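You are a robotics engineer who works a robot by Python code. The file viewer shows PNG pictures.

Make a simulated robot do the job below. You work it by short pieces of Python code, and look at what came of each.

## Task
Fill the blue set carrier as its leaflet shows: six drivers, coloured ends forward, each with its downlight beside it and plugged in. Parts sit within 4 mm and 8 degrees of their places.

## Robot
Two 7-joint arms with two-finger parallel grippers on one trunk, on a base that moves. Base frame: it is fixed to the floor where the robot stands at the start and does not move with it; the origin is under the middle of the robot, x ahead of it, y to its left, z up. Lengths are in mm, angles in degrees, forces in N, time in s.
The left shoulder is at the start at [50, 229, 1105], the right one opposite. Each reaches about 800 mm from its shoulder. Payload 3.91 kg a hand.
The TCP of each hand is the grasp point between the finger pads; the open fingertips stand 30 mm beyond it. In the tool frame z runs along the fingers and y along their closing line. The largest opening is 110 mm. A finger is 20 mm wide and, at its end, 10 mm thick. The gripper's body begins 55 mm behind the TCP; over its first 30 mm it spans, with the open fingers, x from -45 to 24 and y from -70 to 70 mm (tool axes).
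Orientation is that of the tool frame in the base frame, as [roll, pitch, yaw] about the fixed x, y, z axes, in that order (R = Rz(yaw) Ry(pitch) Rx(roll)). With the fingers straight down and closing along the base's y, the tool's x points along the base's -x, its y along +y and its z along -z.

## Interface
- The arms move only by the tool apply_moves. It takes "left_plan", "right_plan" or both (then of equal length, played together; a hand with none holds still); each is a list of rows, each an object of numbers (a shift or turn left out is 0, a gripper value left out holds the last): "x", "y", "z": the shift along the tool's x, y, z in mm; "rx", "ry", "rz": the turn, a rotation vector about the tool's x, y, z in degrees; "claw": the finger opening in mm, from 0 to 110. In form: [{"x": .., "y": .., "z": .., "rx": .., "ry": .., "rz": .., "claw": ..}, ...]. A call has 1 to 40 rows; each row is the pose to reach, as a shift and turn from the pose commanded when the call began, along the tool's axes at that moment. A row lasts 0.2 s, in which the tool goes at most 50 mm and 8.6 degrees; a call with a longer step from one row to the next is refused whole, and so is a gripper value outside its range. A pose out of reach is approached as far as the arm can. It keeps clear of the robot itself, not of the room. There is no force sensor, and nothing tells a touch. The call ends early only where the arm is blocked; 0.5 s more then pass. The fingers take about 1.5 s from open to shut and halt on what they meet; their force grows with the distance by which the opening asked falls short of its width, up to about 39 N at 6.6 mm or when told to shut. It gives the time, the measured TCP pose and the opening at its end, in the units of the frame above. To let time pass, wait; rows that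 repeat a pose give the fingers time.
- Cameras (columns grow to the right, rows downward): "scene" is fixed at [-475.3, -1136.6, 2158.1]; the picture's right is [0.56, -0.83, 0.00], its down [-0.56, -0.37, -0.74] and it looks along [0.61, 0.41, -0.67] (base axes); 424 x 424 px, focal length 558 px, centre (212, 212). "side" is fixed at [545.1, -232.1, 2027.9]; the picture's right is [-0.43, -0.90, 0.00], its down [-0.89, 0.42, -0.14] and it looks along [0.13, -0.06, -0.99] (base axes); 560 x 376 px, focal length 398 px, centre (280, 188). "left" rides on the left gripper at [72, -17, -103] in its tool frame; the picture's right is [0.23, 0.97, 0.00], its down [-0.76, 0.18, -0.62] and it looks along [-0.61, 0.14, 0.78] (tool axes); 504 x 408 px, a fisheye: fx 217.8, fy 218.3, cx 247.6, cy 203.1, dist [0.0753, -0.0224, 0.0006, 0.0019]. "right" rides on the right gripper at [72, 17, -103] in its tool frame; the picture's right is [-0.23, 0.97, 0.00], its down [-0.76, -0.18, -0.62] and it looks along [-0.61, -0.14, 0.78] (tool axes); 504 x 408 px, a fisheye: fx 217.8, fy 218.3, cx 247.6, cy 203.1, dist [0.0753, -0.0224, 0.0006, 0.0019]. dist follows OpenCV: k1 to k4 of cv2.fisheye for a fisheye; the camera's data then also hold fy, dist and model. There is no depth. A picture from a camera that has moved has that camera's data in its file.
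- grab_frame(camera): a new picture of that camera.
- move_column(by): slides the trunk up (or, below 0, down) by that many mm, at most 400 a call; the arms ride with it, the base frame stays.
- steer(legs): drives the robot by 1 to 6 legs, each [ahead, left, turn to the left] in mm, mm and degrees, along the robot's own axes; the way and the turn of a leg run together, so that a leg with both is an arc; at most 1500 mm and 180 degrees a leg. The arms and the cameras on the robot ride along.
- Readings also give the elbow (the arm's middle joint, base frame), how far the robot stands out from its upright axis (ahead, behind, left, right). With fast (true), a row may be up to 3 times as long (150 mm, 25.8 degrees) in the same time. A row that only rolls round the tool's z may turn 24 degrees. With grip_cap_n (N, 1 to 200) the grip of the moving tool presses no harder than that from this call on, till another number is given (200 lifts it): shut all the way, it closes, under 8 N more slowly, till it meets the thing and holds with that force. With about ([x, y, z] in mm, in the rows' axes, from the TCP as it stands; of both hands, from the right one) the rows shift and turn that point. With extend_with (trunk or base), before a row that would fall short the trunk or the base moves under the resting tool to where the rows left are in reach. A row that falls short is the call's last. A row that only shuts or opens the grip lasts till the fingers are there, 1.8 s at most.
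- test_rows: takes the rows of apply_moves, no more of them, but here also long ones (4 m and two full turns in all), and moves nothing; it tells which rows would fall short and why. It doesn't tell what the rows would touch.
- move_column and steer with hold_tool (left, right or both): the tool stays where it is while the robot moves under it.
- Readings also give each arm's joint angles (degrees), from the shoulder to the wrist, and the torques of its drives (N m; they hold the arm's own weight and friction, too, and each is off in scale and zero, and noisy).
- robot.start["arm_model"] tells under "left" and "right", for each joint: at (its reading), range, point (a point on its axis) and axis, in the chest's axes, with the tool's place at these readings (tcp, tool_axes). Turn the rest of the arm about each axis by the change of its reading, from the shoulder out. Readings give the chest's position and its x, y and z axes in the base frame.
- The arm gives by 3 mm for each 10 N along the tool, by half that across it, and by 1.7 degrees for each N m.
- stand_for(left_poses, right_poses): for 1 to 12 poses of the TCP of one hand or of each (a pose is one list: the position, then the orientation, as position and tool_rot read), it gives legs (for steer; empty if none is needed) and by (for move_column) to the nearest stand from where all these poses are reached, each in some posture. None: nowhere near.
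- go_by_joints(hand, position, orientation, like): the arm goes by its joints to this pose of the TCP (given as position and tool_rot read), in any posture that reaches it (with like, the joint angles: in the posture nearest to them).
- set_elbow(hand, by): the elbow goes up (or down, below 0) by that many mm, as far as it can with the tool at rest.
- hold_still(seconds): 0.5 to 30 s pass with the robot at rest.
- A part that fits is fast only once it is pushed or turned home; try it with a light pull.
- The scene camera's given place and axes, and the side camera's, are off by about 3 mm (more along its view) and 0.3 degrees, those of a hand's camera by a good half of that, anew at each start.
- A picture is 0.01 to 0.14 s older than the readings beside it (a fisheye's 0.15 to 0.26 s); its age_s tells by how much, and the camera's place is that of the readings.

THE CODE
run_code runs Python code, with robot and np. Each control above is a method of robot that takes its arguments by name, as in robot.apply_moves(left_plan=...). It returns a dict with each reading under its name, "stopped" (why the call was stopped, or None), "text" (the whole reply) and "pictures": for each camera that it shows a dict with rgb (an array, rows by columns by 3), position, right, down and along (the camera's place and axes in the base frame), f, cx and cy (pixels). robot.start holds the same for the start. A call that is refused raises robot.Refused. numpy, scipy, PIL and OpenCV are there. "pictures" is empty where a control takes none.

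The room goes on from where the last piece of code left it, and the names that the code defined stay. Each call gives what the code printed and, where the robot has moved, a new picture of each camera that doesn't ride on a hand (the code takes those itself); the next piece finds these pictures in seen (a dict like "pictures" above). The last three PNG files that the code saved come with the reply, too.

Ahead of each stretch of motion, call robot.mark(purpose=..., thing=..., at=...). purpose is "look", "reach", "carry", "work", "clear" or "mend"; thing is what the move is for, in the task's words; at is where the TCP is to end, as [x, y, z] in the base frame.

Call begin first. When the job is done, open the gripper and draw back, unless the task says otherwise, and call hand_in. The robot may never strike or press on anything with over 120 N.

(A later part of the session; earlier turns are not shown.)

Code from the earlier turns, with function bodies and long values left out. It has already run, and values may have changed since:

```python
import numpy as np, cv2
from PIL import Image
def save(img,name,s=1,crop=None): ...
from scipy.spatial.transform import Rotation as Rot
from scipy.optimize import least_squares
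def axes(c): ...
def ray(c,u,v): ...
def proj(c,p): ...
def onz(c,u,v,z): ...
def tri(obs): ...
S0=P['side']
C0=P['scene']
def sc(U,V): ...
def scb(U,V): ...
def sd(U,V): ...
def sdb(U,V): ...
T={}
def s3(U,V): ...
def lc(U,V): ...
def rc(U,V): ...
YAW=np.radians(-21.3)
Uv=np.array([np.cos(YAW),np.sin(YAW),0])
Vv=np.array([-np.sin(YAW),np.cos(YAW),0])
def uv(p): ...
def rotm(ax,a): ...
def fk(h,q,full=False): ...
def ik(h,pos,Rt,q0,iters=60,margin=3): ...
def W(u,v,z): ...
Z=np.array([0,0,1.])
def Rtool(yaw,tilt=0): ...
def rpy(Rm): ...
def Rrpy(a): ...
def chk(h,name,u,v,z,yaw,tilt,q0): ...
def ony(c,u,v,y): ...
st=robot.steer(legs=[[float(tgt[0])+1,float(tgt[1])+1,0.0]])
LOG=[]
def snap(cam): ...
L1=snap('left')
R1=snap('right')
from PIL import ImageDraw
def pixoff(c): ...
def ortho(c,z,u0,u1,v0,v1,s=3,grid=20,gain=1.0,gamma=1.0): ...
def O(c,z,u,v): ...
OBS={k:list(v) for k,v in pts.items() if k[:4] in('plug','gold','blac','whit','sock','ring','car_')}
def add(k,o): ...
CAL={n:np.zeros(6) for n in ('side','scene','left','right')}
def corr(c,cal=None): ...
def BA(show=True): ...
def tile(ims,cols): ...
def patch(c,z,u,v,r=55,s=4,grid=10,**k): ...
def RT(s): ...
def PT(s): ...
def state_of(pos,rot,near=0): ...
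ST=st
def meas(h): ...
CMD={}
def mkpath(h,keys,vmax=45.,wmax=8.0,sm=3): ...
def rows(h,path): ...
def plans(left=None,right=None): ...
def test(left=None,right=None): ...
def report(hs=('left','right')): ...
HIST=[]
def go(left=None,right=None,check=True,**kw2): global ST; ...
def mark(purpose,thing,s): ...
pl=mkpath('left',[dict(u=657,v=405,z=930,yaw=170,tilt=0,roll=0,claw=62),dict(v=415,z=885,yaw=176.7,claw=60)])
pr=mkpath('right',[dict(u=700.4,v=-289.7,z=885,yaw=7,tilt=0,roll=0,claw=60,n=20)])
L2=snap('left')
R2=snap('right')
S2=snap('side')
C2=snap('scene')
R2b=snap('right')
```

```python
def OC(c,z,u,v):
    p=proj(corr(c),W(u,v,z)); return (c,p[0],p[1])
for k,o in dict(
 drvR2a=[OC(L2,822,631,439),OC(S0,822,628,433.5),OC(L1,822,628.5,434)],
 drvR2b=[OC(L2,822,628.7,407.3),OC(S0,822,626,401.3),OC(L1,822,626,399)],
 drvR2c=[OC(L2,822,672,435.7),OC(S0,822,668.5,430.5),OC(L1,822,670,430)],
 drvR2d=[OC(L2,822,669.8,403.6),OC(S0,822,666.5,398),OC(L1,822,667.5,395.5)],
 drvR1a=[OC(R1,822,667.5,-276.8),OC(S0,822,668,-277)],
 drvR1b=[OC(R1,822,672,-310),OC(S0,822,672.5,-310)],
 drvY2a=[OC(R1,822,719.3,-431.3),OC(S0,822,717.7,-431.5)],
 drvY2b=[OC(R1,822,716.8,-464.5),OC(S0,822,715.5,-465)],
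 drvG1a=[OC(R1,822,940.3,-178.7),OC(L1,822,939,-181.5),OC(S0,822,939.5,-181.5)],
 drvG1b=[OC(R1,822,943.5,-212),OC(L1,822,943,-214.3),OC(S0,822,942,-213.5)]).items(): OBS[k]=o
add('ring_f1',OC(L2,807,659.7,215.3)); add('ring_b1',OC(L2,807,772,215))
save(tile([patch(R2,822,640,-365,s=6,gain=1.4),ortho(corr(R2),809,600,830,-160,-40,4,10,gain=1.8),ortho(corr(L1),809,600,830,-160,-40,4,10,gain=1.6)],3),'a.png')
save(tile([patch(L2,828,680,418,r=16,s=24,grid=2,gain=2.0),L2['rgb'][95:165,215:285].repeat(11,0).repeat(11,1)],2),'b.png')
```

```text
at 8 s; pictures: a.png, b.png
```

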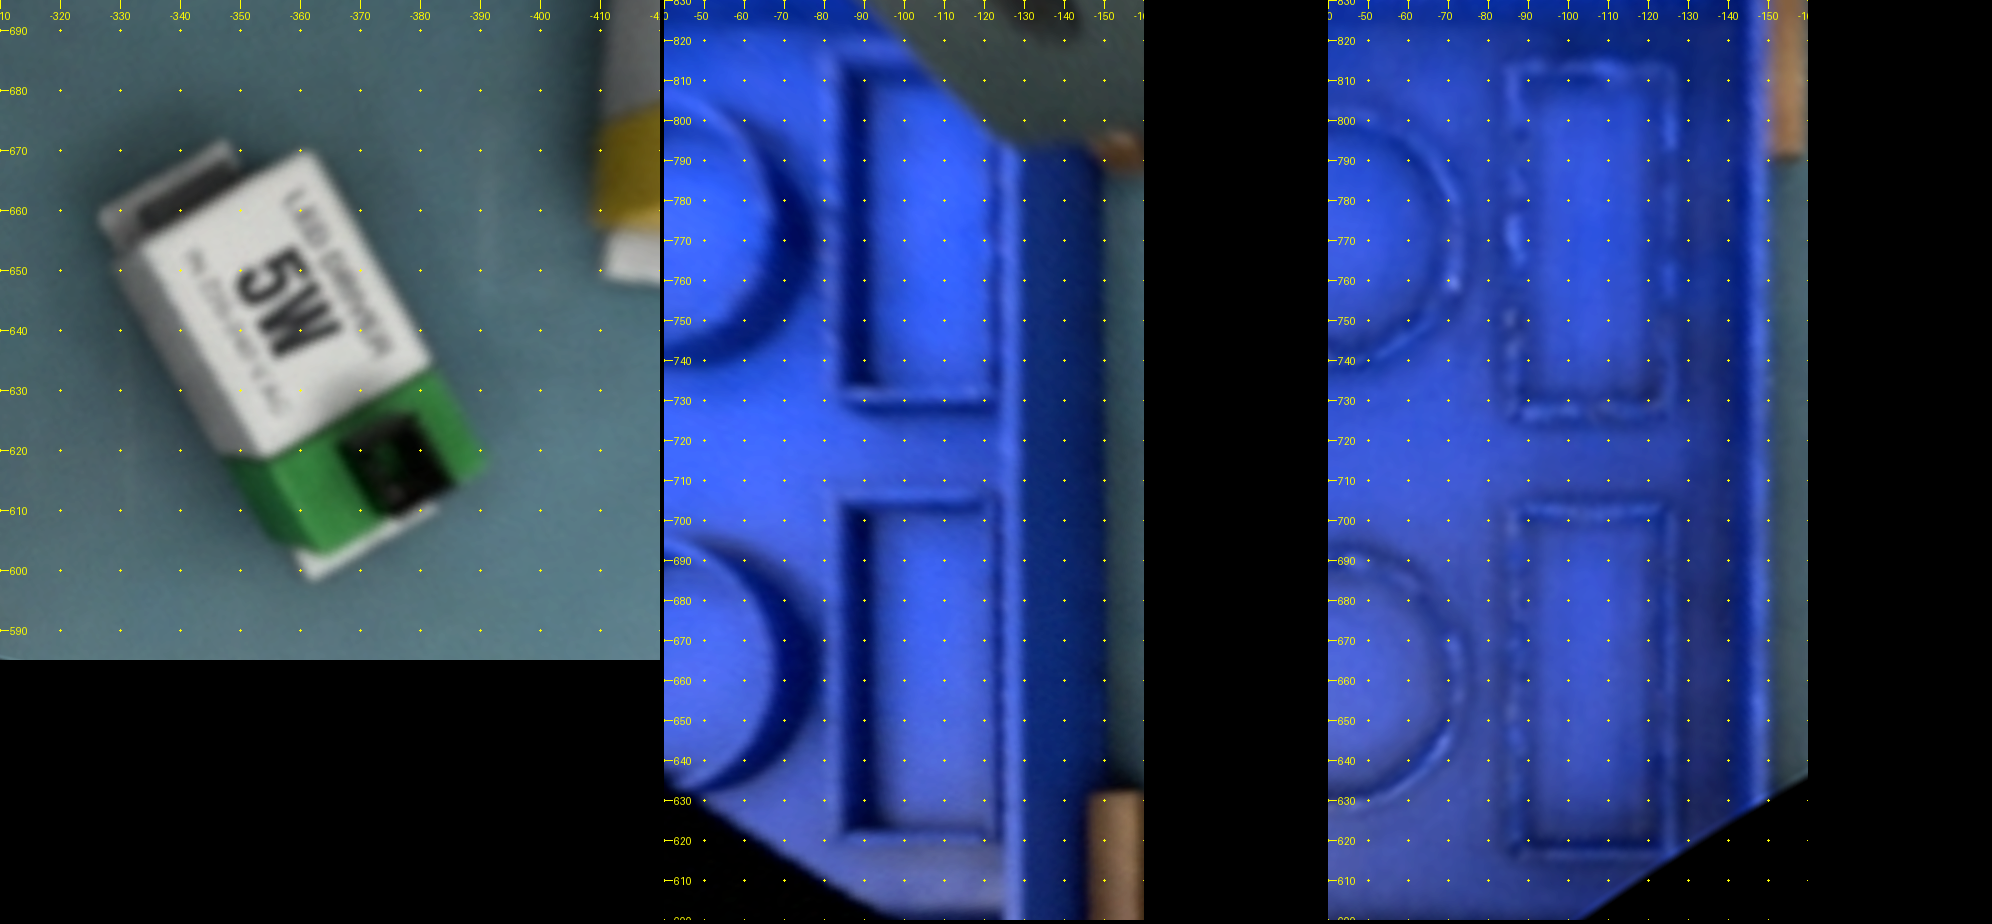

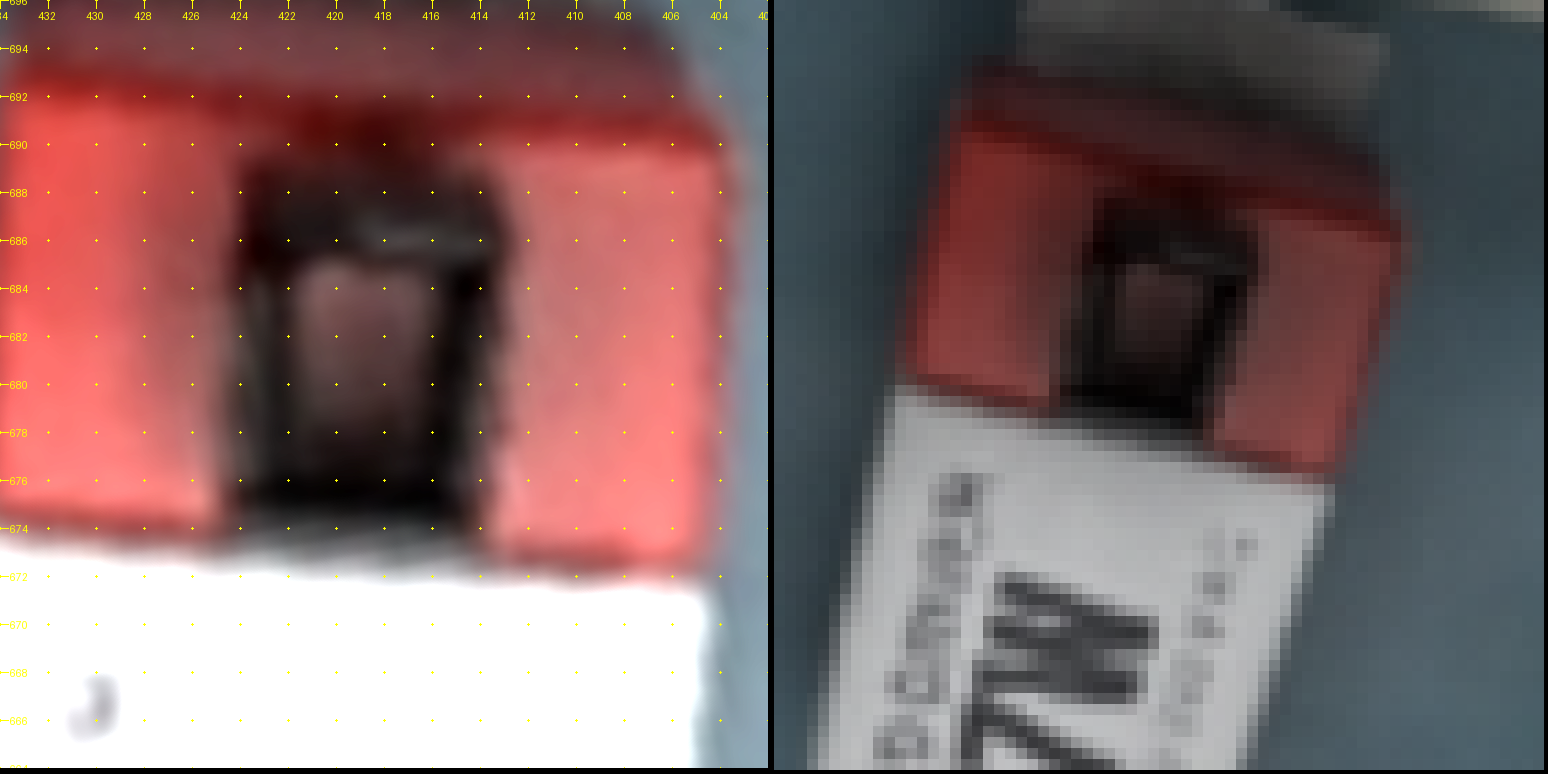

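```python
OBS['drvG2a']=[OC(R2,822,654.3,-333.3),OC(S0,822,651,-335)]
OBS['drvG2b']=[OC(R2,822,670.2,-361.5),OC(S0,822,667.3,-364)]
OBS['slot_f3a']=[OC(R2,809,706.5,-83),OC(L1,809,703,-86)]
OBS['slot_f3b']=[OC(R2,809,620.5,-83),OC(L1,809,617,-86)]
OBS['slot_b3b']=[OC(R2,809,731.5,-83),OC(L1,809,727,-85.5)]
def corr(c,cal=None,dx=None):
    x=(cal or CAL)[c['cam']]+(c.get('dx',0) if dx is None else dx)
    A=axes(c); U_,_,Vt=np.linalg.svd(A); A=U_@Vt
    A2=Rot.from_rotvec(np.radians(x[3:])).as_matrix().T@A
    d=dict(c); d['position']=np.asarray(c['position'])+x[:3]@A; d['right'],d['down'],d['along']=A2
    return d
def BA(show=1,sp=0.8,sr=0.1):
    names=list(OBS); cams=list(CAL)
    pics=[]
    for k in names:
        for c,_,_ in OBS[k]:
            if c['cam'] in('left','right') and not any(c is p for p in pics): pics.append(c)
    p0=np.array([tri([(corr(c),u,v) for c,u,v in OBS[k]])[0] for k in names])
    grp=lambda pre:[i for i,k in enumerate(names) if k.startswith(pre)]
    by={}
    for i,k in enumerate(names):
        for c,u,v in OBS[k]: by.setdefault(id(c),[c,[],[]]); by[id(c)][1].append(i); by[id(c)][2].append((u,v))
    n0=24+6*len(pics)
    def res(x):
        cal={n:x[6*i:6*i+6] for i,n in enumerate(cams)}; Pp=x[n0:].reshape(-1,3); r=[]
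        dx={id(c):x[24+6*i:30+6*i] for i,c in enumerate(pics)}
        for key,(c,ii,px) in by.items():
            r.append(((proj(corr(c,cal,dx.get(key,0)),Pp[ii])-np.array(px))/0.35).ravel())
        for n in cams:
            r.append(cal[n]/([3,3,6,.3,.3,.3] if n in('side','scene') else [1.7,1.7,2.5,.18,.18,.18]))
        for d in dx.values(): r.append(d/[sp,sp,sp,sr,sr,sr])
        for pre in (('ring','slot'),('plug',),('sock',),('gold','black','white'),('car_',),('drv',),('Din',)):
            g=grp(pre)
            if g: zz=Pp[g,2]; r.append((zz-zz.mean())/0.2)
        return np.concatenate(r)
    s=least_squares(res,np.r_[np.concatenate([CAL[n] for n in cams]),np.zeros(6*len(pics)),p0.ravel()],loss='soft_l1',max_nfev=30)
    for i,n in enumerate(cams): CAL[n]=s.x[6*i:6*i+6]
    for i,c in enumerate(pics): c['dx']=s.x[24+6*i:30+6*i]
    Pp=s.x[n0:].reshape(-1,3)
    for i,k in enumerate(names): T[k]=Pp[i]
    if show: print('; '.join('%s %s'%(k,uv(T[k])) for k in names))
    with np.printoptions(precision=2):
        print(CAL, 'rms',np.sqrt(np.mean(s.fun**2)))
        for c in pics: print(c['cam'],c['dx'])
BA()
```

```text
plugY1 [ 881.  -271.9  805.2]; plugR1 [ 766.5 -374.8  805.2]; plugG1 [ 775.9 -436.8  805.2]; plugY2 [ 657.1 -493.   805.3]; plugR2 [ 768.6 -586.5  805.2]; gold1 [1059.7 -204.6  869.4]; black1 [ 958.  -365.   869.4]; white1 [ 967.2 -440.3  869.4]; gold2 [ 844.8 -531.1  869.4]; black2 [ 958.9 -593.3  869.4]; white2 [1053.5 -583.   869.4]; sockG1 [ 889.7 -201.4  824.1]; sockY1 [1077.9 -298.   824.2]; sockR1 [ 722.2 -285.8  824.1]; sockY2 [ 666.8 -442.5  824.1]; car_FR [ 592.9 -143.3  824.8]; car_BR [ 829.1 -142.   824.7]; car_BL [827.7 273.9 824.8]; ring_b1 [770.1 216.6 806.9]; ring_b2 [772.1  92.6 800.7]; ring_b3 [771.8 -39.3 802.6]; ring_f2 [660.5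  91.6 800.3]; ring_f3 [661.  -39.  801.5]; ring_f1 [660.3 218.4 808.5]; slot_f1 [660.3 156.8 801.4]; slot_f2 [660.4  26.1 801.7]; slot_f3 [ 660.6 -104.2  800.9]; slot_b1 [899.6 439.  443.1]; slot_b2 [771.8  26.7 799. ]; slot_b3 [ 772.1 -104.4  797.5]; car_FL [591.6 273.5 824.8]; drvR2a [629.3 437.1 818. ]; drvR2b [626.2 407.1 817.1]; drvR2c [670.3 436.8 818. ]; drvR2d [668.6 401.8 819.9]; drvR1a [ 668.1 -276.3  819.9]; drvR1b [ 672.6 -309.4  819.9]; drvY2a [ 719.3 -430.4  819.9]; drvY2b [ 716.5 -465.   823.6]; drvG1a [ 940.2 -179.5  820. ]; drvG1b [ 943.5 -212.2  820. ]; drvG2a [ 650.8 -333.5  822.9]; drvG2b [ 666.9 -362.1  819.9]; slot_f3a [703.9 -84.  802. ]; slot_f3b [617.3 -84.  801.9]; slot_b3b [728.8 -83.7 801.9]
{'side': array([-0.06, -0.05,  3.71, -0.19,  0.01,  0.1 ]), 'scene': array([-4.24, -0.32, -4.  ,  0.24, -0.07,  0.02]), 'left': array([ 0.47, -0.16,  4.34, -0.16,  0.14,  0.01]), 'right': array([-0.31, -3.18,  0.62, -0.09,  0.04, -0.11])} rms 93.03781521328543
right [ 0.98  0.39  0.18 -0.08  0.04  0.08]
left [-0.35  0.2  -0.41 -0.05  0.02  0.1 ]
left [ 0.65 -0.44  1.01  0.02  0.    0.08]
right [-1.24 -2.32 -0.04  0.04 -0.02 -0.19]
at 8 s; pictures: none, as the robot has not moved
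```

```python
OBS.pop('slot_b1')
import inspect
def BA(show=1,sp=0.8,sr=0.1):
    names=[k for k in OBS if len(OBS[k])>1]; cams=list(CAL)
    pics=[]
    for k in names:
        for c,_,_ in OBS[k]:
            if c['cam'] in('left','right') and not any(c is p for p in pics): pics.append(c)
    p0=np.array([tri([(corr(c),u,v) for c,u,v in OBS[k]])[0] for k in names])
    grp=lambda pre:[i for i,k in enumerate(names) if k.startswith(pre)]
    by={}
    for i,k in enumerate(names):
        for c,u,v in OBS[k]: by.setdefault(id(c),[c,[],[]]); by[id(c)][1].append(i); by[id(c)][2].append((u,v))
    n0=24+6*len(pics)
    def res(x):
        cal={n:x[6*i:6*i+6] for i,n in enumerate(cams)}; Pp=x[n0:].reshape(-1,3); r=[]
        dx={id(c):x[24+6*i:30+6*i] for i,c in enumerate(pics)}
        for key,(c,ii,px) in by.items():
            r.append(((proj(corr(c,cal,dx.get(key,0)),Pp[ii])-np.array(px))/0.35).ravel())
        for n in cams:
            r.append(cal[n]/([3,3,6,.3,.3,.3] if n in('side','scene') else [1.7,1.7,2.5,.18,.18,.18]))
        for d in dx.values(): r.append(d/[sp,sp,sp,sr,sr,sr])
        for pre in (('ring','slot'),('plug',),('sock',),('gold','black','white'),('car_',),('drv',),('Din',)):
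            g=grp(pre)
            if g: zz=Pp[g,2]; r.append((zz-zz.mean())/0.2)
        return np.concatenate(r)
    s=least_squares(res,np.r_[np.concatenate([CAL[n] for n in cams]),np.zeros(6*len(pics)),p0.ravel()],method='lm')
    for i,n in enumerate(cams): CAL[n]=s.x[6*i:6*i+6]
    for i,c in enumerate(pics): c['dx']=s.x[24+6*i:30+6*i]
    Pp=s.x[n0:].reshape(-1,3)
    for i,k in enumerate(names): T[k]=Pp[i]
    if show: print('; '.join('%s %s'%(k,uv(T[k])) for k in names))
    with np.printoptions(precision=2):
        print(CAL, 'rms',np.sqrt(np.mean(s.fun**2)))
        for c in pics: print(c['cam'],c['dx'])
BA()
```

```text
plugY1 [ 881.4 -270.5  807.7]; plugR1 [ 767.  -373.4  807.7]; plugG1 [ 776.2 -435.3  807.7]; plugY2 [ 657.4 -491.5  807.8]; plugR2 [ 768.8 -584.7  807.7]; gold1 [1060.3 -203.5  871. ]; black1 [ 958.6 -364.   871. ]; white1 [ 967.6 -438.9  871. ]; gold2 [ 845.4 -529.8  871. ]; black2 [ 959.3 -591.8  871. ]; white2 [1053.8 -581.6  871. ]; sockG1 [ 889.8 -200.1  827.1]; sockY1 [1077.4 -296.9  827.2]; sockR1 [ 722.7 -284.4  827.1]; sockY2 [ 667.1 -441.   827.1]; car_FR [ 593.2 -141.6  828.6]; car_BR [ 829.  -141.2  828.5]; car_BL [827.6 273.2 828.5]; ring_b1 [770.3 219.3 809.8]; ring_b2 [771.   90.3 809.6]; ring_b3 [771.2 -39.5 809.6]; ring_f2 [660.8  89.3 809.6]; ring_f3 [661.5 -39.4 809.6]; ring_f1 [660.6 218.6 809.7]; slot_f1 [660.7 154.1 809.6]; slot_f2 [660.9  25.1 809.6]; slot_f3 [ 661.2 -104.   809.6]; slot_b2 [770.5  25.5 809.6]; slot_b3 [ 770.5 -102.9  809.6]; car_FL [592.2 272.2 828.5]; drvR2a [629.8 437.5 821.7]; drvR2b [627.5 405.6 821.5]; drvR2c [670.8 434.3 821.6]; drvR2d [668.6 402.1 821.6]; drvR1a [ 668.4 -274.7  821.6]; drvR1b [ 672.8 -307.9  821.6]; drvY2a [ 719.7 -429.3  821.6]; drvY2b [ 717.2 -462.5  821.6]; drvG1a [ 940.8 -178.2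  821.7]; drvG1b [ 944.1 -211.   821.7]; drvG2a [ 652.4 -332.8  821.6]; drvG2b [ 668.3 -361.   821.6]; slot_f3a [704.2 -83.4 809.6]; slot_f3b [618.5 -83.3 809.7]; slot_b3b [728.7 -83.3 809.6]
{'side': array([-0.01,  0.37,  4.86, -0.14, -0.  ,  0.07]), 'scene': array([-2.46, -0.62, -4.52,  0.35, -0.13,  0.2 ]), 'left': array([ 0.04,  1.32,  3.35, -0.12,  0.19, -0.04]), 'right': array([ 0.16, -0.26, -1.55,  0.12,  0.24,  0.06])} rms 0.5343557100046805
right [ 0.39  1.18  0.64 -0.03  0.06  0.1 ]
left [-0.34  0.61 -0.23 -0.03  0.05  0.12]
left [ 0.35 -0.31  0.57 -0.01  0.   -0.14]
right [-0.35 -1.24 -0.79  0.07  0.02 -0.07]
at 8 s; pictures: none, as the robot has not moved
```

```python
from scipy.ndimage import map_coordinates, gaussian_filter
from scipy.optimize import minimize
def sample(cc,img,Pw):
    px=proj(cc,Pw)+pixoff(cc)
    return map_coordinates(img,[px[...,1].ravel(),px[...,0].ravel()],order=3,mode='nearest',prefilter=False).reshape(px.shape[:-1])
def Wn(u,v,z): return np.asarray(u)[...,None]*Uv+np.asarray(v)[...,None]*Vv+np.asarray(z)[...,None]*Z
def loc2w(x,a,b,z):
    t=np.radians(x[2]); a=np.asarray(a,float); b=np.asarray(b,float)
    return Wn(x[0]+a*np.cos(t)-b*np.sin(t),x[1]+a*np.sin(t)+b*np.cos(t),np.full(a.shape,z))
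DW=16.15; DA=-30.2; DB=10.8
def fitdrv(c,x0,z=821.6,skipmid=0,rng=3,parts='LRWC'):
    cc=corr(c); g=c['rgb'].astype(float).min(2)
    E=[]
    aa=[a for a in np.linspace(DA+2,DB-2,30) if abs(a)>=skipmid]
    if 'L' in parts: E+=[(a,DW,0,1) for a in aa]
    if 'R' in parts: E+=[(a,-DW,0,-1) for a in aa]
    if 'W' in parts: E+=[(DA,b,-1,0) for b in np.linspace(-14,14,24)]
    if 'C' in parts: E+=[(DB,b,1,0) for b in np.r_[np.linspace(-14,-9,8),np.linspace(9,14,8)]]
    E=np.array(E); d=0.7
    def f(x):
        i=sample(cc,g,loc2w(x,E[:,0]-d*E[:,2],E[:,1]-d*E[:,3],z)); o=sample(cc,g,loc2w(x,E[:,0]+d*E[:,2],E[:,1]+d*E[:,3],z))
        return -np.mean(i-o)
    best=min(((f(np.array(x0)+[a,b,t]),(a,b,t)) for a in np.arange(-rng,rng+.1,1) for b in np.arange(-rng,rng+.1,1) for t in(-2,0,2)))
    r=minimize(f,np.array(x0)+best[1],method='Nelder-Mead',options=dict(xatol=.02,fatol=.01,initial_simplex=np.array(x0)+best[1]+np.vstack([np.zeros(3),np.eye(3)*.7])))
    return r.x,-r.fun
def draw(im,u0,v0,r,s,poly,col=(255,0,255)):
    I=Image.fromarray(im); d=ImageDraw.Draw(I)
    d.line([((v0+r-p[1])*s,(u0+r-p[0])*s) for p in poly],fill=col); return np.array(I)
def rect(x,a0,a1,w):
    q=loc2w(x,[a0,a1,a1,a0,a0],[w,w,-w,-w,w],0); return [uv(p)[:2] for p in q]
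def showdrv(c,x,z=821.6,r=50,s=5,gain=1.3):
    im=patch(c,z,x[0],x[1],r,s,gain=gain)
    im=draw(im,x[0],x[1],r,s,rect(x,DA,DB,DW)); return draw(im,x[0],x[1],r,s,rect(x,DB,30.2,DW))
L2c=dict(L2); L2c.pop('dx'); R2c=R2b
xl,sl=fitdrv(L2c,[659,418,-4]); xr,sr=fitdrv(R2c,[752,-297,6]); print(xl,sl,xr,sr)
save(tile([showdrv(L2c,xl),showdrv(R2c,xr)],2),'a.png')
```

```text
[658.3 419.5  -4.4] 64.35323499459591 [ 751.5 -297.6    7. ] 34.787035810293425
at 8 s; pictures: a.png
```

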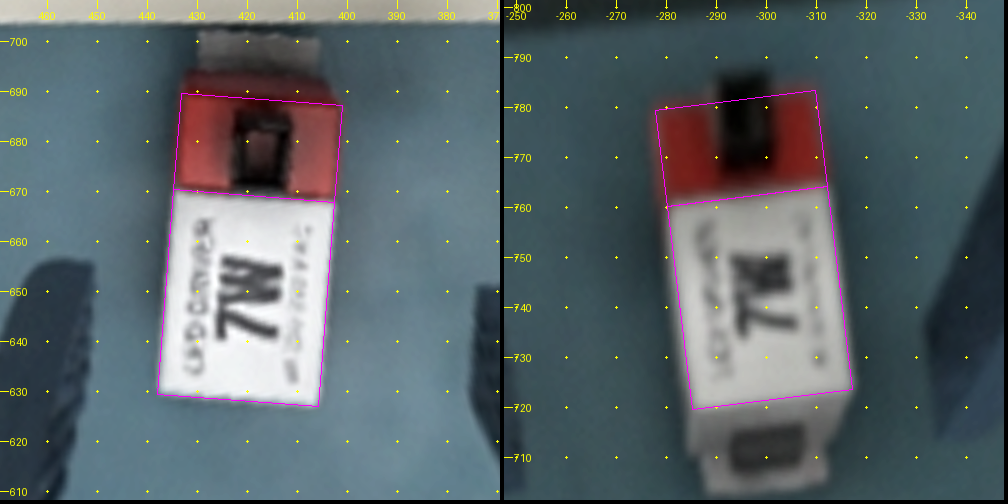

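```python
def sync(h): CMD[h][:6]=meas(h)
def shut(p,w):
    s=p[-1].copy(); s[6]=w; return np.vstack([p,s])
def padto(p,n): return np.vstack([p]+[p[-1:]]*(n-len(p)))
for h in CMD: sync(h)
pl=mkpath('left',[dict(u=xl[0],v=xl[1],z=862,yaw=xl[2]+180,tilt=0,roll=0,claw=54,n=2.5),dict(z=840.5,claw=48,n=1.5)])
pr=mkpath('right',[dict(u=xr[0],v=xr[1],z=866,yaw=xr[2],tilt=0,roll=0,claw=54,n=2.5),dict(z=840.5,claw=48,n=1.5)])
mark('reach','red drivers',pl[-1])
go(shut(pl,22),shut(pr,22))
L3=snap('left'); R3=snap('right')
def tool2w(h,p):
    return np.array(ST[h+'_position'])+np.asarray(p,float)@Rrpy(ST[h+'_tool_rot']).T
def fingers(c,h,crop=(170,90,330,250),s=5,extra=None):
    im=cv2.resize(c['rgb'][crop[1]:crop[3],crop[0]:crop[2]],None,fx=s,fy=s,interpolation=cv2.INTER_CUBIC)
    im=np.clip(255*(im/255.)**0.7,0,255).astype(np.uint8)
    I=Image.fromarray(im); d=ImageDraw.Draw(I); w=ST[h+'_width']/2; cc=corr(c)
    polys=[tool2w(h,[[10,sg*w,-20],[10,sg*w,0],[10,sg*w,30],[10,sg*(w+10),30]]) for sg in(1,-1)]+(extra or [])
    for q in polys:
        px=(proj(cc,q)-crop[:2]+.5)*s; d.line([tuple(p) for p in px],fill=(255,0,255))
    return np.array(I)
save(np.hstack([fingers(L3,'left'),fingers(R3,'right')]),'a.png')
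xl3,sl=fitdrv(L3,xl,skipmid=14); xr3,sr=fitdrv(R3,xr,skipmid=14); print(xl3,sl,xr3,sr)
save(tile([showdrv(L3,xl3),showdrv(R3,xr3)],2),'b.png')
```

```text
t 9.8 stopped: None
left meas [655.3 418.9 841.1 175.9  -0.3   0.4] err [-3.  -0.6  0.6  0.3 -0.3  0.4] w 31.5 q [  96   58 -113   89  -86   72    4] elbow [ 369.  439. 1116.]
right meas [ 751.4 -296.8  842.8    7.4    0.1   -0. ] err [-0.   0.8  2.3  0.4  0.1 -0. ] w 31.7 q [-35 110  11 129  87 -60  62] elbow [ 640. -532. 1186.]
[658.7 419.4  -3.5] 48.72998794382726 [ 751.2 -295.8    7.3] 46.64525536949969
at 10 s; pictures: scene, side, a.png, b.png
```

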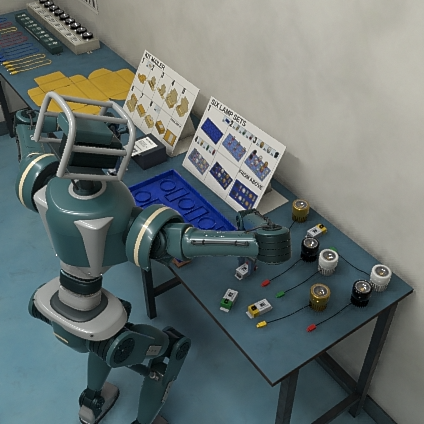

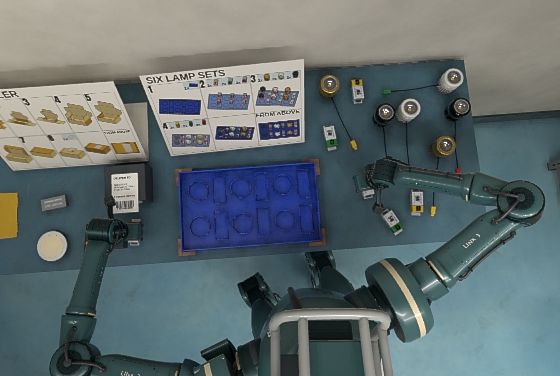

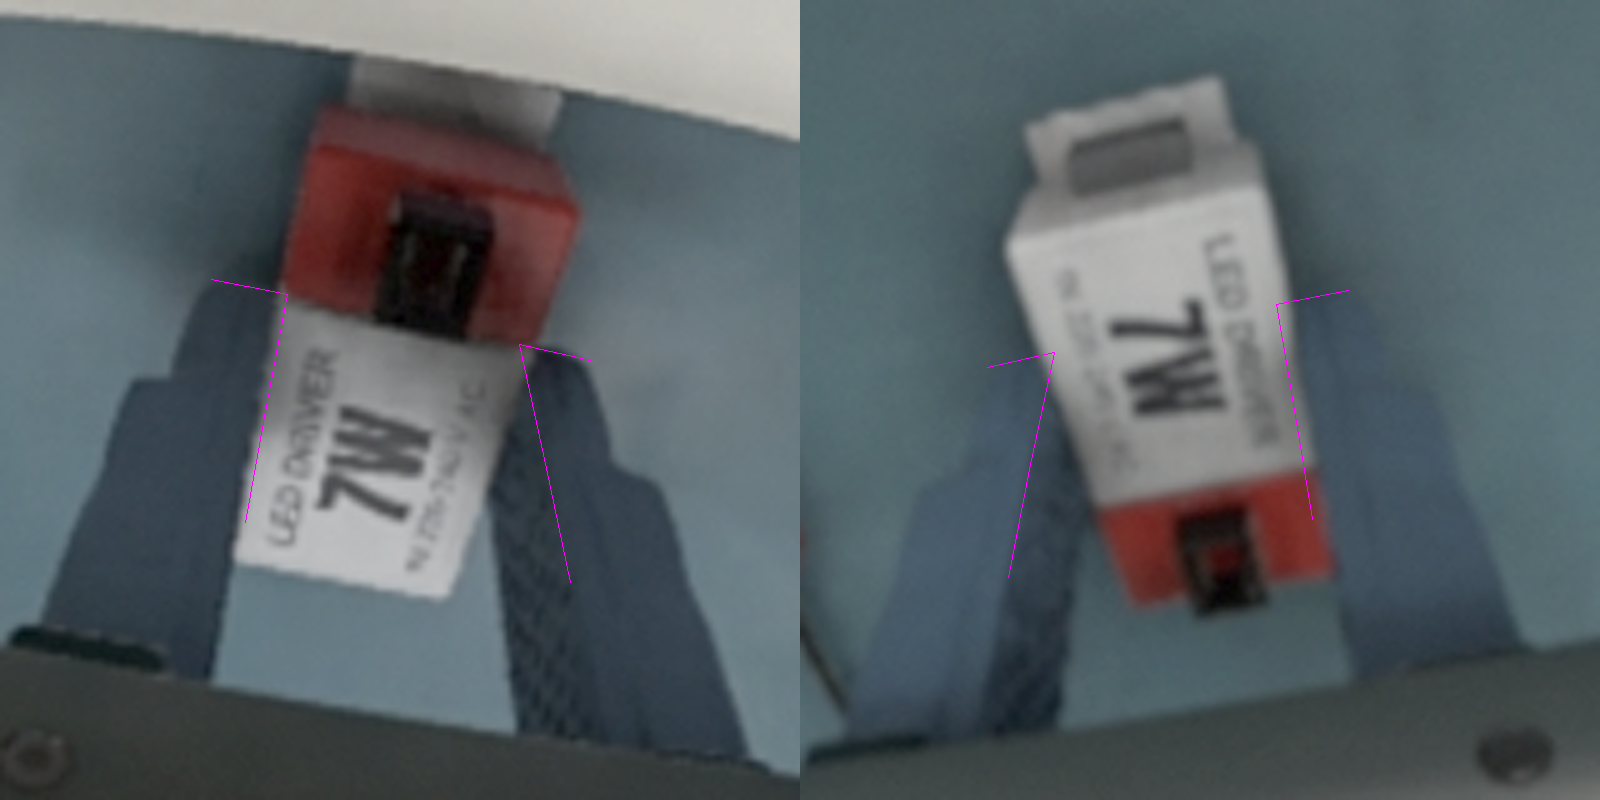

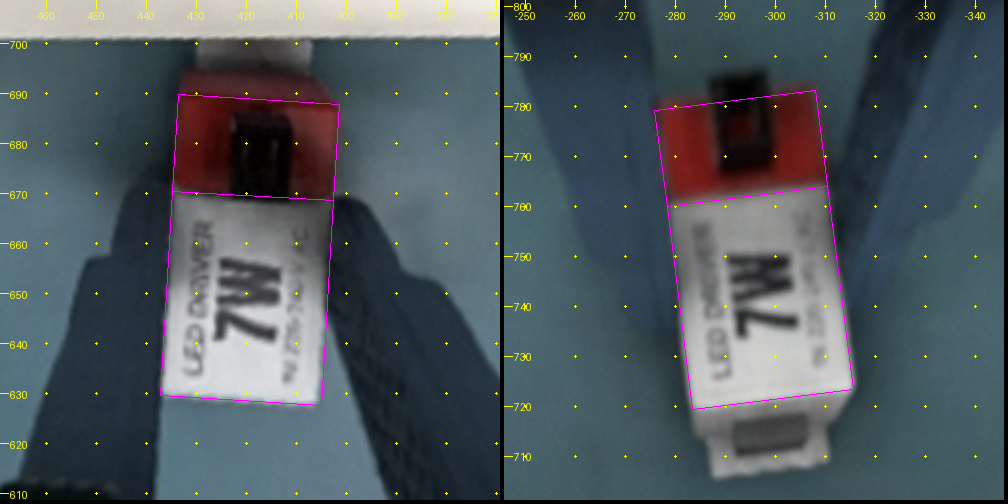

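```python
CMD['left'][:6]-=np.array([3.4,0.6,-0.1,-0.1,0,-0.2]); CMD['right'][:6]-=np.array([1.4,-0.6,-1.7,-0.3,-0.2,0])
report()
def inhand(h,x,zb=800.6):
    """pose of the held part's bottom centre in the tool frame"""
    Rt=Rrpy(ST[h+'_tool_rot']); p=W(x[0],x[1],zb)
    return Rt.T@(p-np.array(ST[h+'_position'])), Rt.T@rotm(Z,YAW+np.radians(x[2]))
HELD={'left':inhand('left',xl3),'right':inhand('right',xr3)}
def tool_for(h,u,v,z,head,near):
    p,Rr=HELD[h]; Rt=rotm(Z,YAW+np.radians(head))@Rr.T
    return state_of(W(u,v,z)-Rt@p,rpy(Rt),near)
def held_pose(h):
    p,Rr=HELD[h]; Rt=Rrpy(ST[h+'_tool_rot']); M=rotm(Z,-YAW)@Rt@Rr
    return np.r_[uv(np.array(ST[h+'_position'])+Rt@p),Rot.from_matrix(M).as_euler('ZYX',degrees=True)]
def K(s,**k): 
    d=dict(zip(('u','v','z','yaw','tilt','roll'),map(float,s))); d.update(k); return d
SLOT={'f1':(660.7,154.3),'f2':(660.9,25.1),'f3':(661.2,-104),'b1':(770.4,154.7),'b2':(770.6,25.5),'b3':(770.9,-103.6)}
tl=tool_for('left',*SLOT['b1'],826,180.1,0); print(tl)
pl=mkpath('left',[dict(z=890,sp=30),K(tl,z=895,yaw=tl[3]+8),K(tl,sp=20)])
tr=tool_for('right',*SLOT['f1'],826,180.1,180); print(tr)
pr=mkpath('right',[dict(z=885,sp=30),dict(u=720,v=-150,z=895,yaw=150,n=len(pl)-4)])
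print(len(pl),len(pr))
test(None,mkpath('right',[dict(z=885,sp=30),dict(u=720,v=-150,z=895,yaw=150),K(tr,z=895),K(tr,z=843)]))
mark('carry','red driver',pl[-1])
go(pl,pr)
L4=snap('left'); R4=snap('right')
print(held_pose('left'))
save(ortho(corr(L4),809.6,600,830,50,290,5,10,gain=1.6),'a.png')
save(np.hstack([L4['rgb'][:300],R4['rgb'][:300]]),'b.png',1.6)
```

```text
left meas [655.3 418.9 841.1 175.9  -0.3   0.4] err [ 0.4  0.   0.5  0.2 -0.3  0.2] w 31.5 q [  96   58 -113   89  -86   72    4] elbow [ 369.  439. 1116.]
right meas [ 751.4 -296.8  842.8    7.4    0.1   -0. ] err [ 1.4  0.2  0.6  0.1 -0.1 -0. ] w 31.7 q [-35 110  11 129  87 -60  62] elbow [ 640. -532. 1186.]
[773.8 155.3 866.5  -0.5  -0.3   0.4]
[660.6 155.4 868.2 180.2   0.1  -0. ]
27 27
test 30 rows: right hand would fall short: row 23, 24, 25, 26, 27, 28, 29, 30 (row 23: joint 1, 2 at its end (1 is at the shoulder); short by 17.0 mm and 2.0 degrees; another posture of the arm reaches the last pose; with extend_with the robot looks for a place from which the rows are in reach)
t 15.7 stopped: None
left meas [777.5 156.1 866.1  -0.7  -0.1   0.5] err [ 3.7  0.8 -0.4 -0.2  0.2  0.1] w 31.5 q [  93   20 -104   82  -85   78 -141] elbow [ 535.  327. 1116.]
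right meas [ 721.2 -149.6  895.9  150.     0.4   -0. ] err [ 1.2  0.4  0.9  0.   0.2 -0. ] w 31.7 q [-51 137  41 129 102 -58 -58] elbow [ 712. -409. 1238.]
[774.2 155.4 825.6 179.9   0.2   0.1]
at 16 s; pictures: scene, side, a.png, b.png
```

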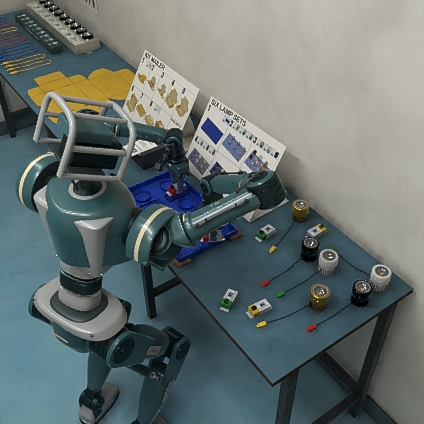

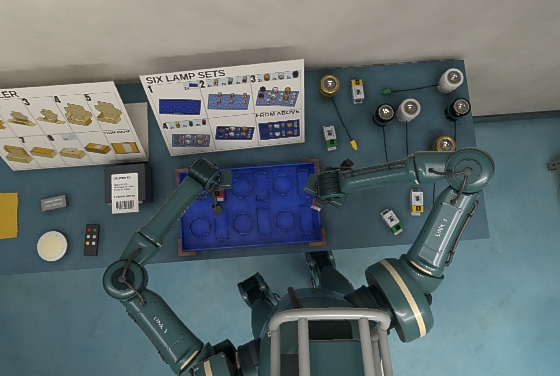

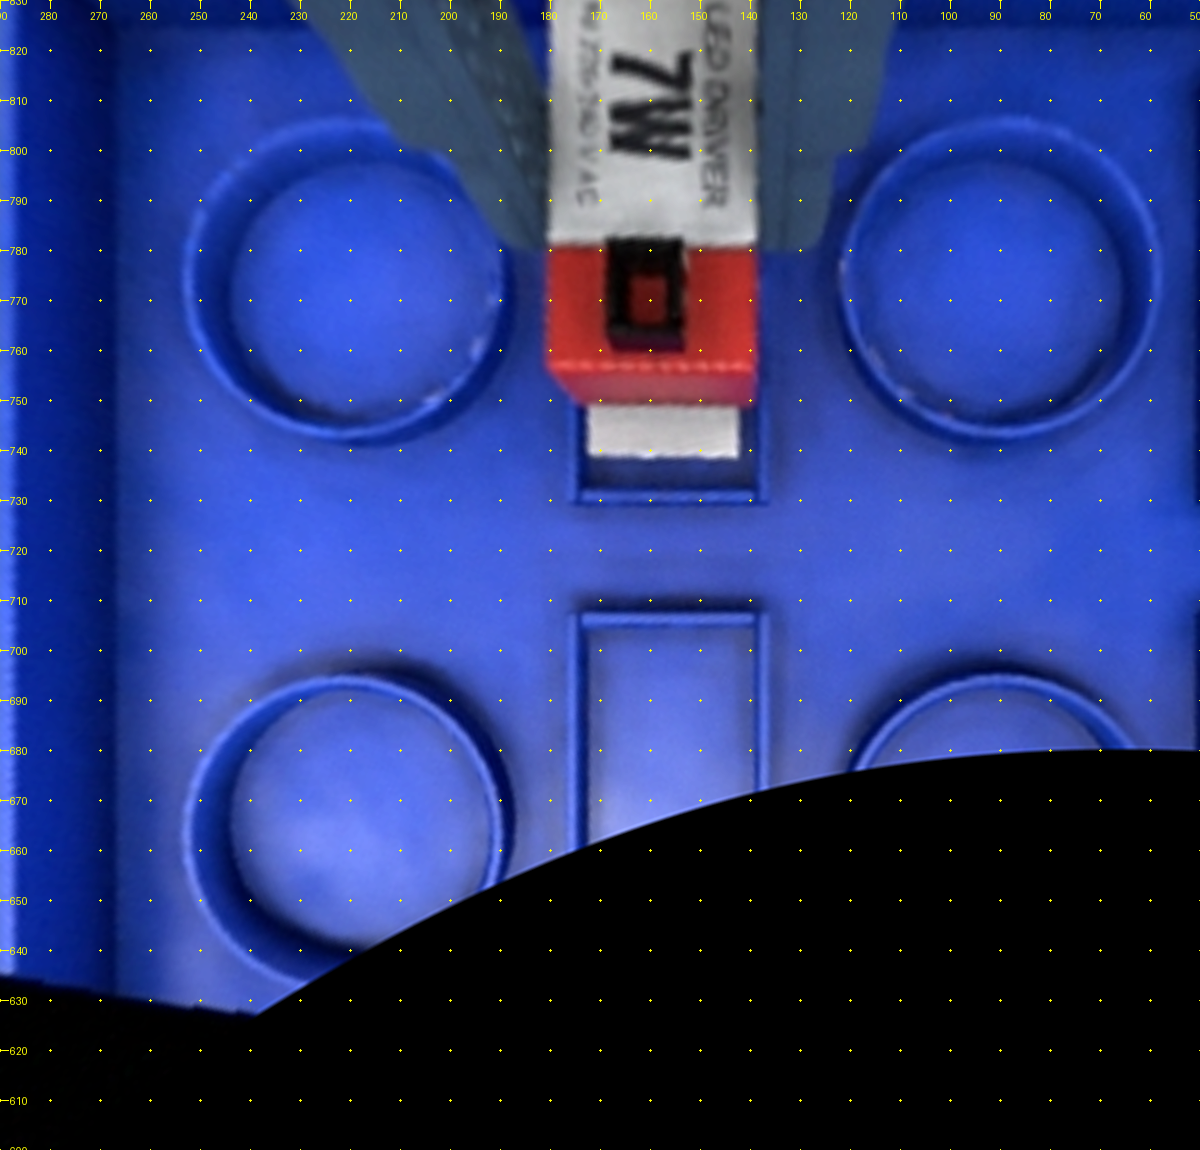

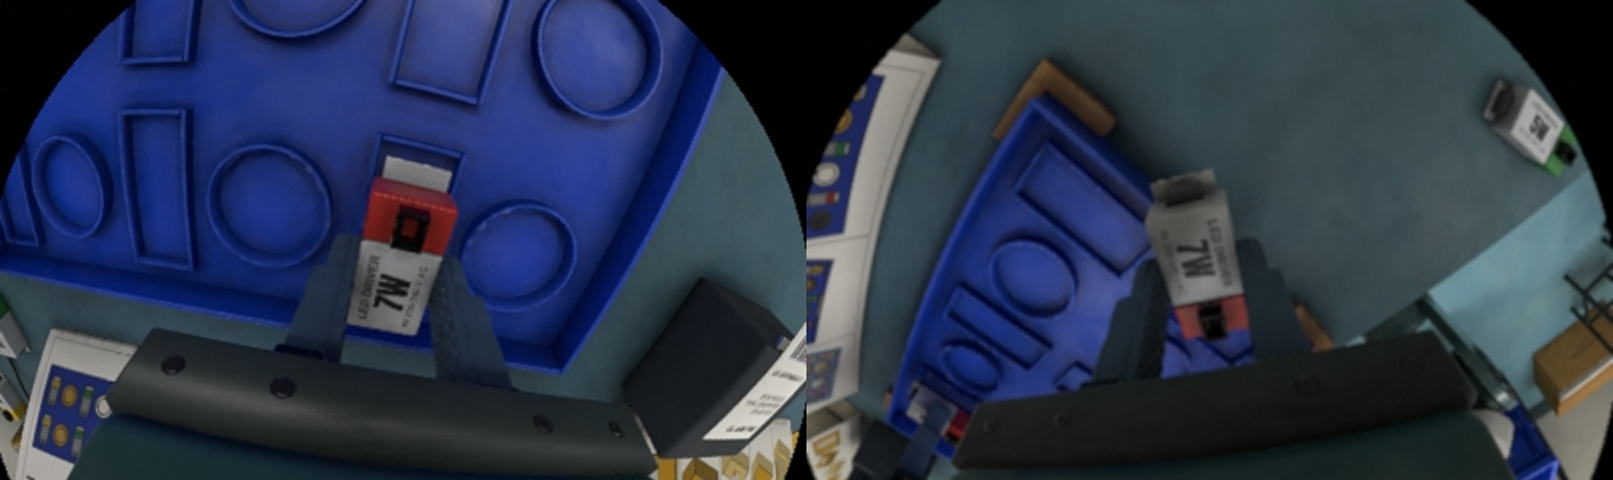

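```python
for s in HIST: print(s['chest position'],s['robot x, y, heading'],s['chest axes'][0])
def chestT(): return np.array(ST['chest position']),np.array(ST['chest axes']).T
def ikw(h,s,q0,**k):
    c,A=chestT(); return ik(h,A.T@(PT(s)-c),A.T@RT(s),q0,200,**k)
def fkw(h,q):
    c,A=chestT(); p,Rm,Ps,_=fk(h,q,True); return state_of(A@p+c,rpy(A@Rm),90),uv(A@Ps[3]+c)
q0=np.array(ST['right_joint angles']); print(fkw('right',q0))
s1=np.r_[tr]; s1[2]=920
for seed in ([85,-8,-85,75,90,-80,-100],[60,-8,-60,75,60,-100,-100],[100,-8,-105,75,100,-70,-100]):
    q1,e=ikw('right',s1,seed); print(q1,e)
    for t in np.linspace(0,1,9): print('  ',*fkw('right',q0+(q1-q0)*t))
```

```text
[273.8, -207.9, 1106.0] [275.3, -209.8, -0.3] [1.0, -0.0014, 0.0]
[273.8, -207.9, 1106.0] [275.3, -209.8, -0.3] [1.0, -0.0014, 0.0]
[273.5, -207.7, 1105.5] [275.3, -209.8, -0.3] [1.0, -0.0014, -0.0001]
(array([ 722. , -150. ,  896. ,  150. ,    0.4,   -0.1]), array([ 713. , -407.3, 1241.7]))
[ 90.2  -4.5 -89.4  81.5  90.2 -90.6 -73.1] 0.03308505785813916
   [ 722.  -150.   896.   150.     0.4   -0.1] [ 713.  -407.3 1241.7]
   [ 802.9 -244.5  927.1  127.8   -1.2    6.4] [ 652.3 -500.1 1228.4]
   [ 827.9 -311.7  917.3  112.     7.4    9.6] [ 603.9 -558.6 1163.4]
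   [ 830.  -308.2  873.7  105.3   20.6    7.8] [ 590.8 -569.1 1071.1]
   [ 825.8 -227.3  836.4  108.6   33.2    4.7] [ 618.5 -529.   987.1]
   [ 806.6 -101.3  836.   123.3   40.5    5.4] [ 673.1 -447.1  943.6]
   [761.2  22.1 866.6 145.5  37.6   9.3] [ 727.4 -341.1  956.3]
   [701.7 109.2 899.6 165.4  23.1   8.4] [ 752.6 -231.9 1019. ]
   [660.6 155.4 920.  180.2   0.1   0. ] [ 730.5 -137.1 1106.7]
[  69.4   -9.   -66.1   81.5   64.  -111.9  -78. ] 0.004152453101205391
   [ 722.  -150.   896.   150.     0.4   -0.1] [ 713.  -407.3 1241.7]
   [ 806.5 -247.5  925.2  130.3   -4.1    5.8] [ 656.4 -499.7 1222.4]
   [ 832.8 -328.4  913.5  115.1    0.4    8.4] [ 607.3 -558.2 1156.1]
   [ 830.8 -346.9  862.1  107.5    9.9    6.2] [ 585.5 -570.4 1062.4]
   [ 823.1 -287.3  806.7  108.8   20.3    2. ] [ 598.5 -532.7  970.7]
   [ 810.3 -170.2  784.8  119.9   28.1    0.1] [ 638.1 -452.1  909.8]
   [780.3 -36.1 808.4 139.5  28.7   2.4] [ 684.2 -343.9  897.7]
   [727.5  78.  861.5 161.3  19.    4.3] [ 712.3 -228.1  935.2]
   [660.6 155.4 920.  180.2   0.1   0. ] [ 702.9 -123.6 1006.1]
[ 103.9   -6.2 -104.7   81.5  106.7  -76.5  -75.1] 0.004855479265329736
   [ 722.  -150.   896.   150.     0.4   -0.1] [ 713.  -407.3 1241.7]
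   [ 801.  -243.1  928.1  126.5    0.9    7. ] [ 648.6 -502.5 1230. ]
   [ 824.9 -300.3  918.5  110.7   12.6   10.6] [ 600.3 -560.8 1162. ]
   [ 828.6 -279.4  880.3  105.1   28.7    9.2] [ 593.6 -567.4 1067.7]
   [ 822.9 -181.5  857.3  111.    42.8    7.4] [ 631.7 -520.6  989.1]
   [792.9 -49.4 872.1 129.6  49.3  10.8] [ 694.5 -432.7  960.8]
   [732.8  64.4 903.6 153.   43.3  15. ] [ 748.  -324.8  995.1]
   [673.  130.9 918.7 169.6  25.7  10.9] [ 761.1 -219.2 1077.5]
   [660.6 155.4 920.  180.2   0.1  -0. ] [ 718.9 -132.5 1174.3]
at 16 s; pictures: none, as the robot has not moved
```

```python
def wait(t=0.5):
    global ST
    ST=robot.hold_still(seconds=t); HIST.append(ST); report()
wait(0.5); print(ST['chest position'])
L5=snap('left'); print(held_pose('left'))
save(ortho(corr(L5),809.6,690,800,120,200,8,5,gain=1.6),'a.png')
```

```text
left meas [777.5 156.  866.4  -0.6  -0.1   0.5] err [ 3.6  0.6 -0.1 -0.1  0.2  0.1] w 31.5 q [  93   20 -104   82  -85   78 -141] elbow [ 535.  327. 1116.]
right meas [ 721.3 -149.7  895.8  149.9    0.4   -0. ] err [ 1.3  0.3  0.8 -0.1  0.2 -0. ] w 31.7 q [-51 137  41 129 101 -58 -58] elbow [ 714. -406. 1240.]
[273.4, -207.7, 1105.5]
[ 774.2  155.3  825.9 -180.     0.2    0.1]
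at 16 s; pictures: scene, side, a.png
```

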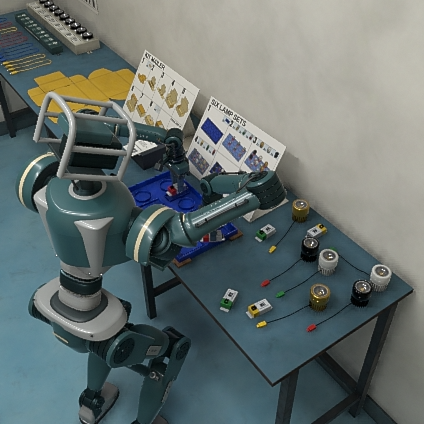

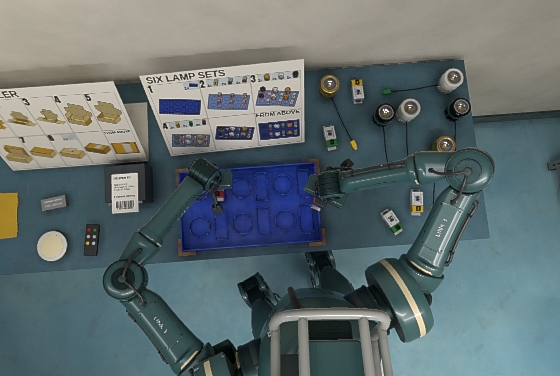

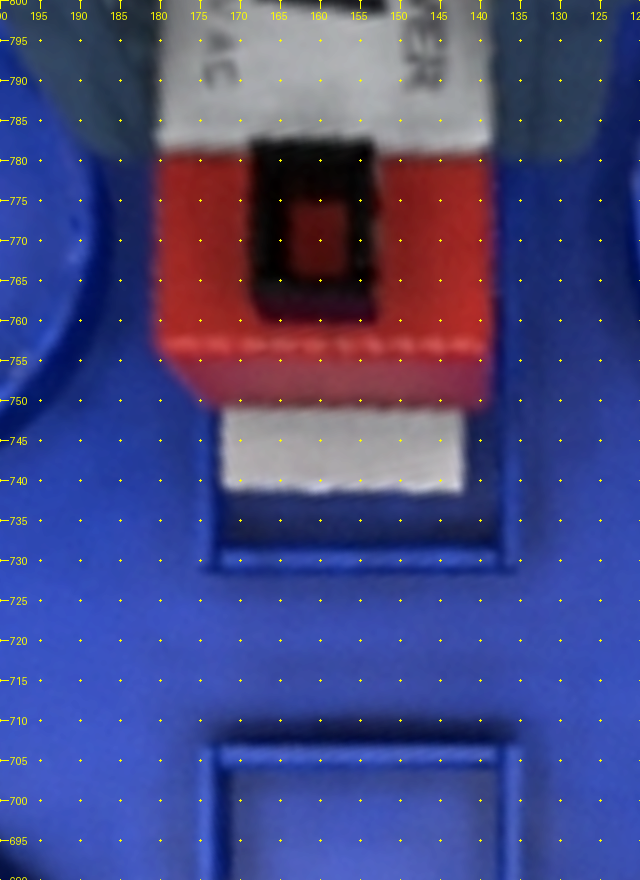

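```python
for h in ('left','right'):
  for s in [st]+HIST:
    c=np.array(s['chest position']); A=np.array(s['chest axes']).T
    p,Rm=fk(h,s[h+'_joint angles'])
    print(h,s['time'],uv(s[h+'_position']),'reading-FK',uv(np.array(s[h+'_position'])-(A@p+c)),s[h+'_joint angles'],s[h+'_joint torques'])
```

```text
left 2.5 [ 737.9  -18.8 1104.2] reading-FK [-0.1 -0.6  2.4] [113.9, -0.5, -85.0, 74.9, -67.8, 100.4, -101.5] [13.0, 3.12, 5.91, -3.23, -0.16, -0.01, -0.03]
left 7.6 [660.4 415.6 884.9] reading-FK [ 0.  -0.6  1.1] [101.3, 58.4, -111.7, 89.4, -83.6, 78.1, 4.7] [12.49, -0.5, 6.75, -1.68, -0.15, 0.06, -0.16]
left 9.8 [655.3 418.9 841.1] reading-FK [-2.3 -0.6 -0.1] [96.4, 58.2, -112.7, 88.7, -86.5, 72.5, 4.1] [12.06, -0.21, 6.51, -1.54, -0.06, 0.02, -0.24]
left 15.7 [777.5 156.1 866.1] reading-FK [ 0.4 -0.5  0.1] [93.0, 20.5, -103.5, 82.0, -85.0, 78.0, -141.2] [15.51, 0.37, 6.59, -1.64, -0.07, 0.07, -0.16]
left 16.2 [777.5 156.  866.4] reading-FK [ 0.4 -0.3 -0.4] [93.1, 20.5, -103.5, 82.1, -85.0, 78.0, -141.1] [15.02, 0.37, 6.76, -2.21, -0.05, 0.09, -0.22]
right 2.5 [ 760.8 -301.6 1015.7] reading-FK [ 0.3 -0.7  1.6] [-3.9, 112.0, 13.6, 124.6, 113.3, -85.0, 36.9] [6.52, 8.18, 4.83, -2.29, -0.12, -0.05, 0.09]
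right 7.6 [ 701.8 -290.3  883.3] reading-FK [-1.2 -0.4 -1.6] [-14.6, 104.8, 0.9, 140.3, 88.5, -70.1, 67.0] [5.26, 7.91, 4.2, -0.32, 0.01, -0.09, 0.02]
right 9.8 [ 751.4 -296.8  842.8] reading-FK [-0.1 -0.8 -0.3] [-35.4, 110.5, 11.1, 128.7, 87.2, -59.5, 61.7] [7.71, 6.08, 4.42, -0.18, -0.08, -0.08, 0.04]
right 15.7 [ 721.2 -149.6  895.9] reading-FK [-0.8  0.4 -0.1] [-51.2, 137.1, 40.9, 129.0, 101.5, -57.9, -58.2] [10.93, 2.45, 4.31, -1.28, -0.07, -0.07, 0.09]
right 16.2 [ 721.3 -149.7  895.8] reading-FK [-0.8 -0.2 -0.1] [-51.2, 137.2, 40.9, 129.0, 101.4, -57.8, -58.0] [10.31, 2.48, 4.33, -1.43, -0.05, -0.08, 0.06]
at 16 s; pictures: none, as the robot has not moved
```

```python
import time
def rel(h,du=0,dv=0,dz=0,dyaw=0,dtilt=0,droll=0,**k):
    s=CMD[h][:6]+[du,dv,dz,dyaw,dtilt,droll]; return K(s,**k)
def snap(cam,settle=0.35):
    if settle: time.sleep(settle)
    c=robot.grab_frame(camera=cam)['pictures'][cam]; c['cam']=cam; LOG.append(c); return c
pl=mkpath('left',[rel('left',-1.8,-0.2,-11,n=1.2),rel('left',-1.8,-0.2,-22.3,n=1.3)])
mark('carry','red driver',pl[-1]); go(pl)
L6=snap('left'); print(held_pose('left'))
save(ortho(corr(L6),809.6,690,830,120,200,7,5,gain=1.6),'a.png')
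```

```text
t 17.4 stopped: None
left meas [774.2 156.2 845.7  -0.4  -0.1   0.2] err [ 2.2  1.1  1.5  0.1  0.2 -0.2] w 31.5 q [  91   20 -104   82  -87   76 -141] elbow [ 538.  332. 1104.]
[ 771.   155.7  805.2 -179.8    0.2   -0.2]
at 17 s; pictures: scene, side, a.png
```

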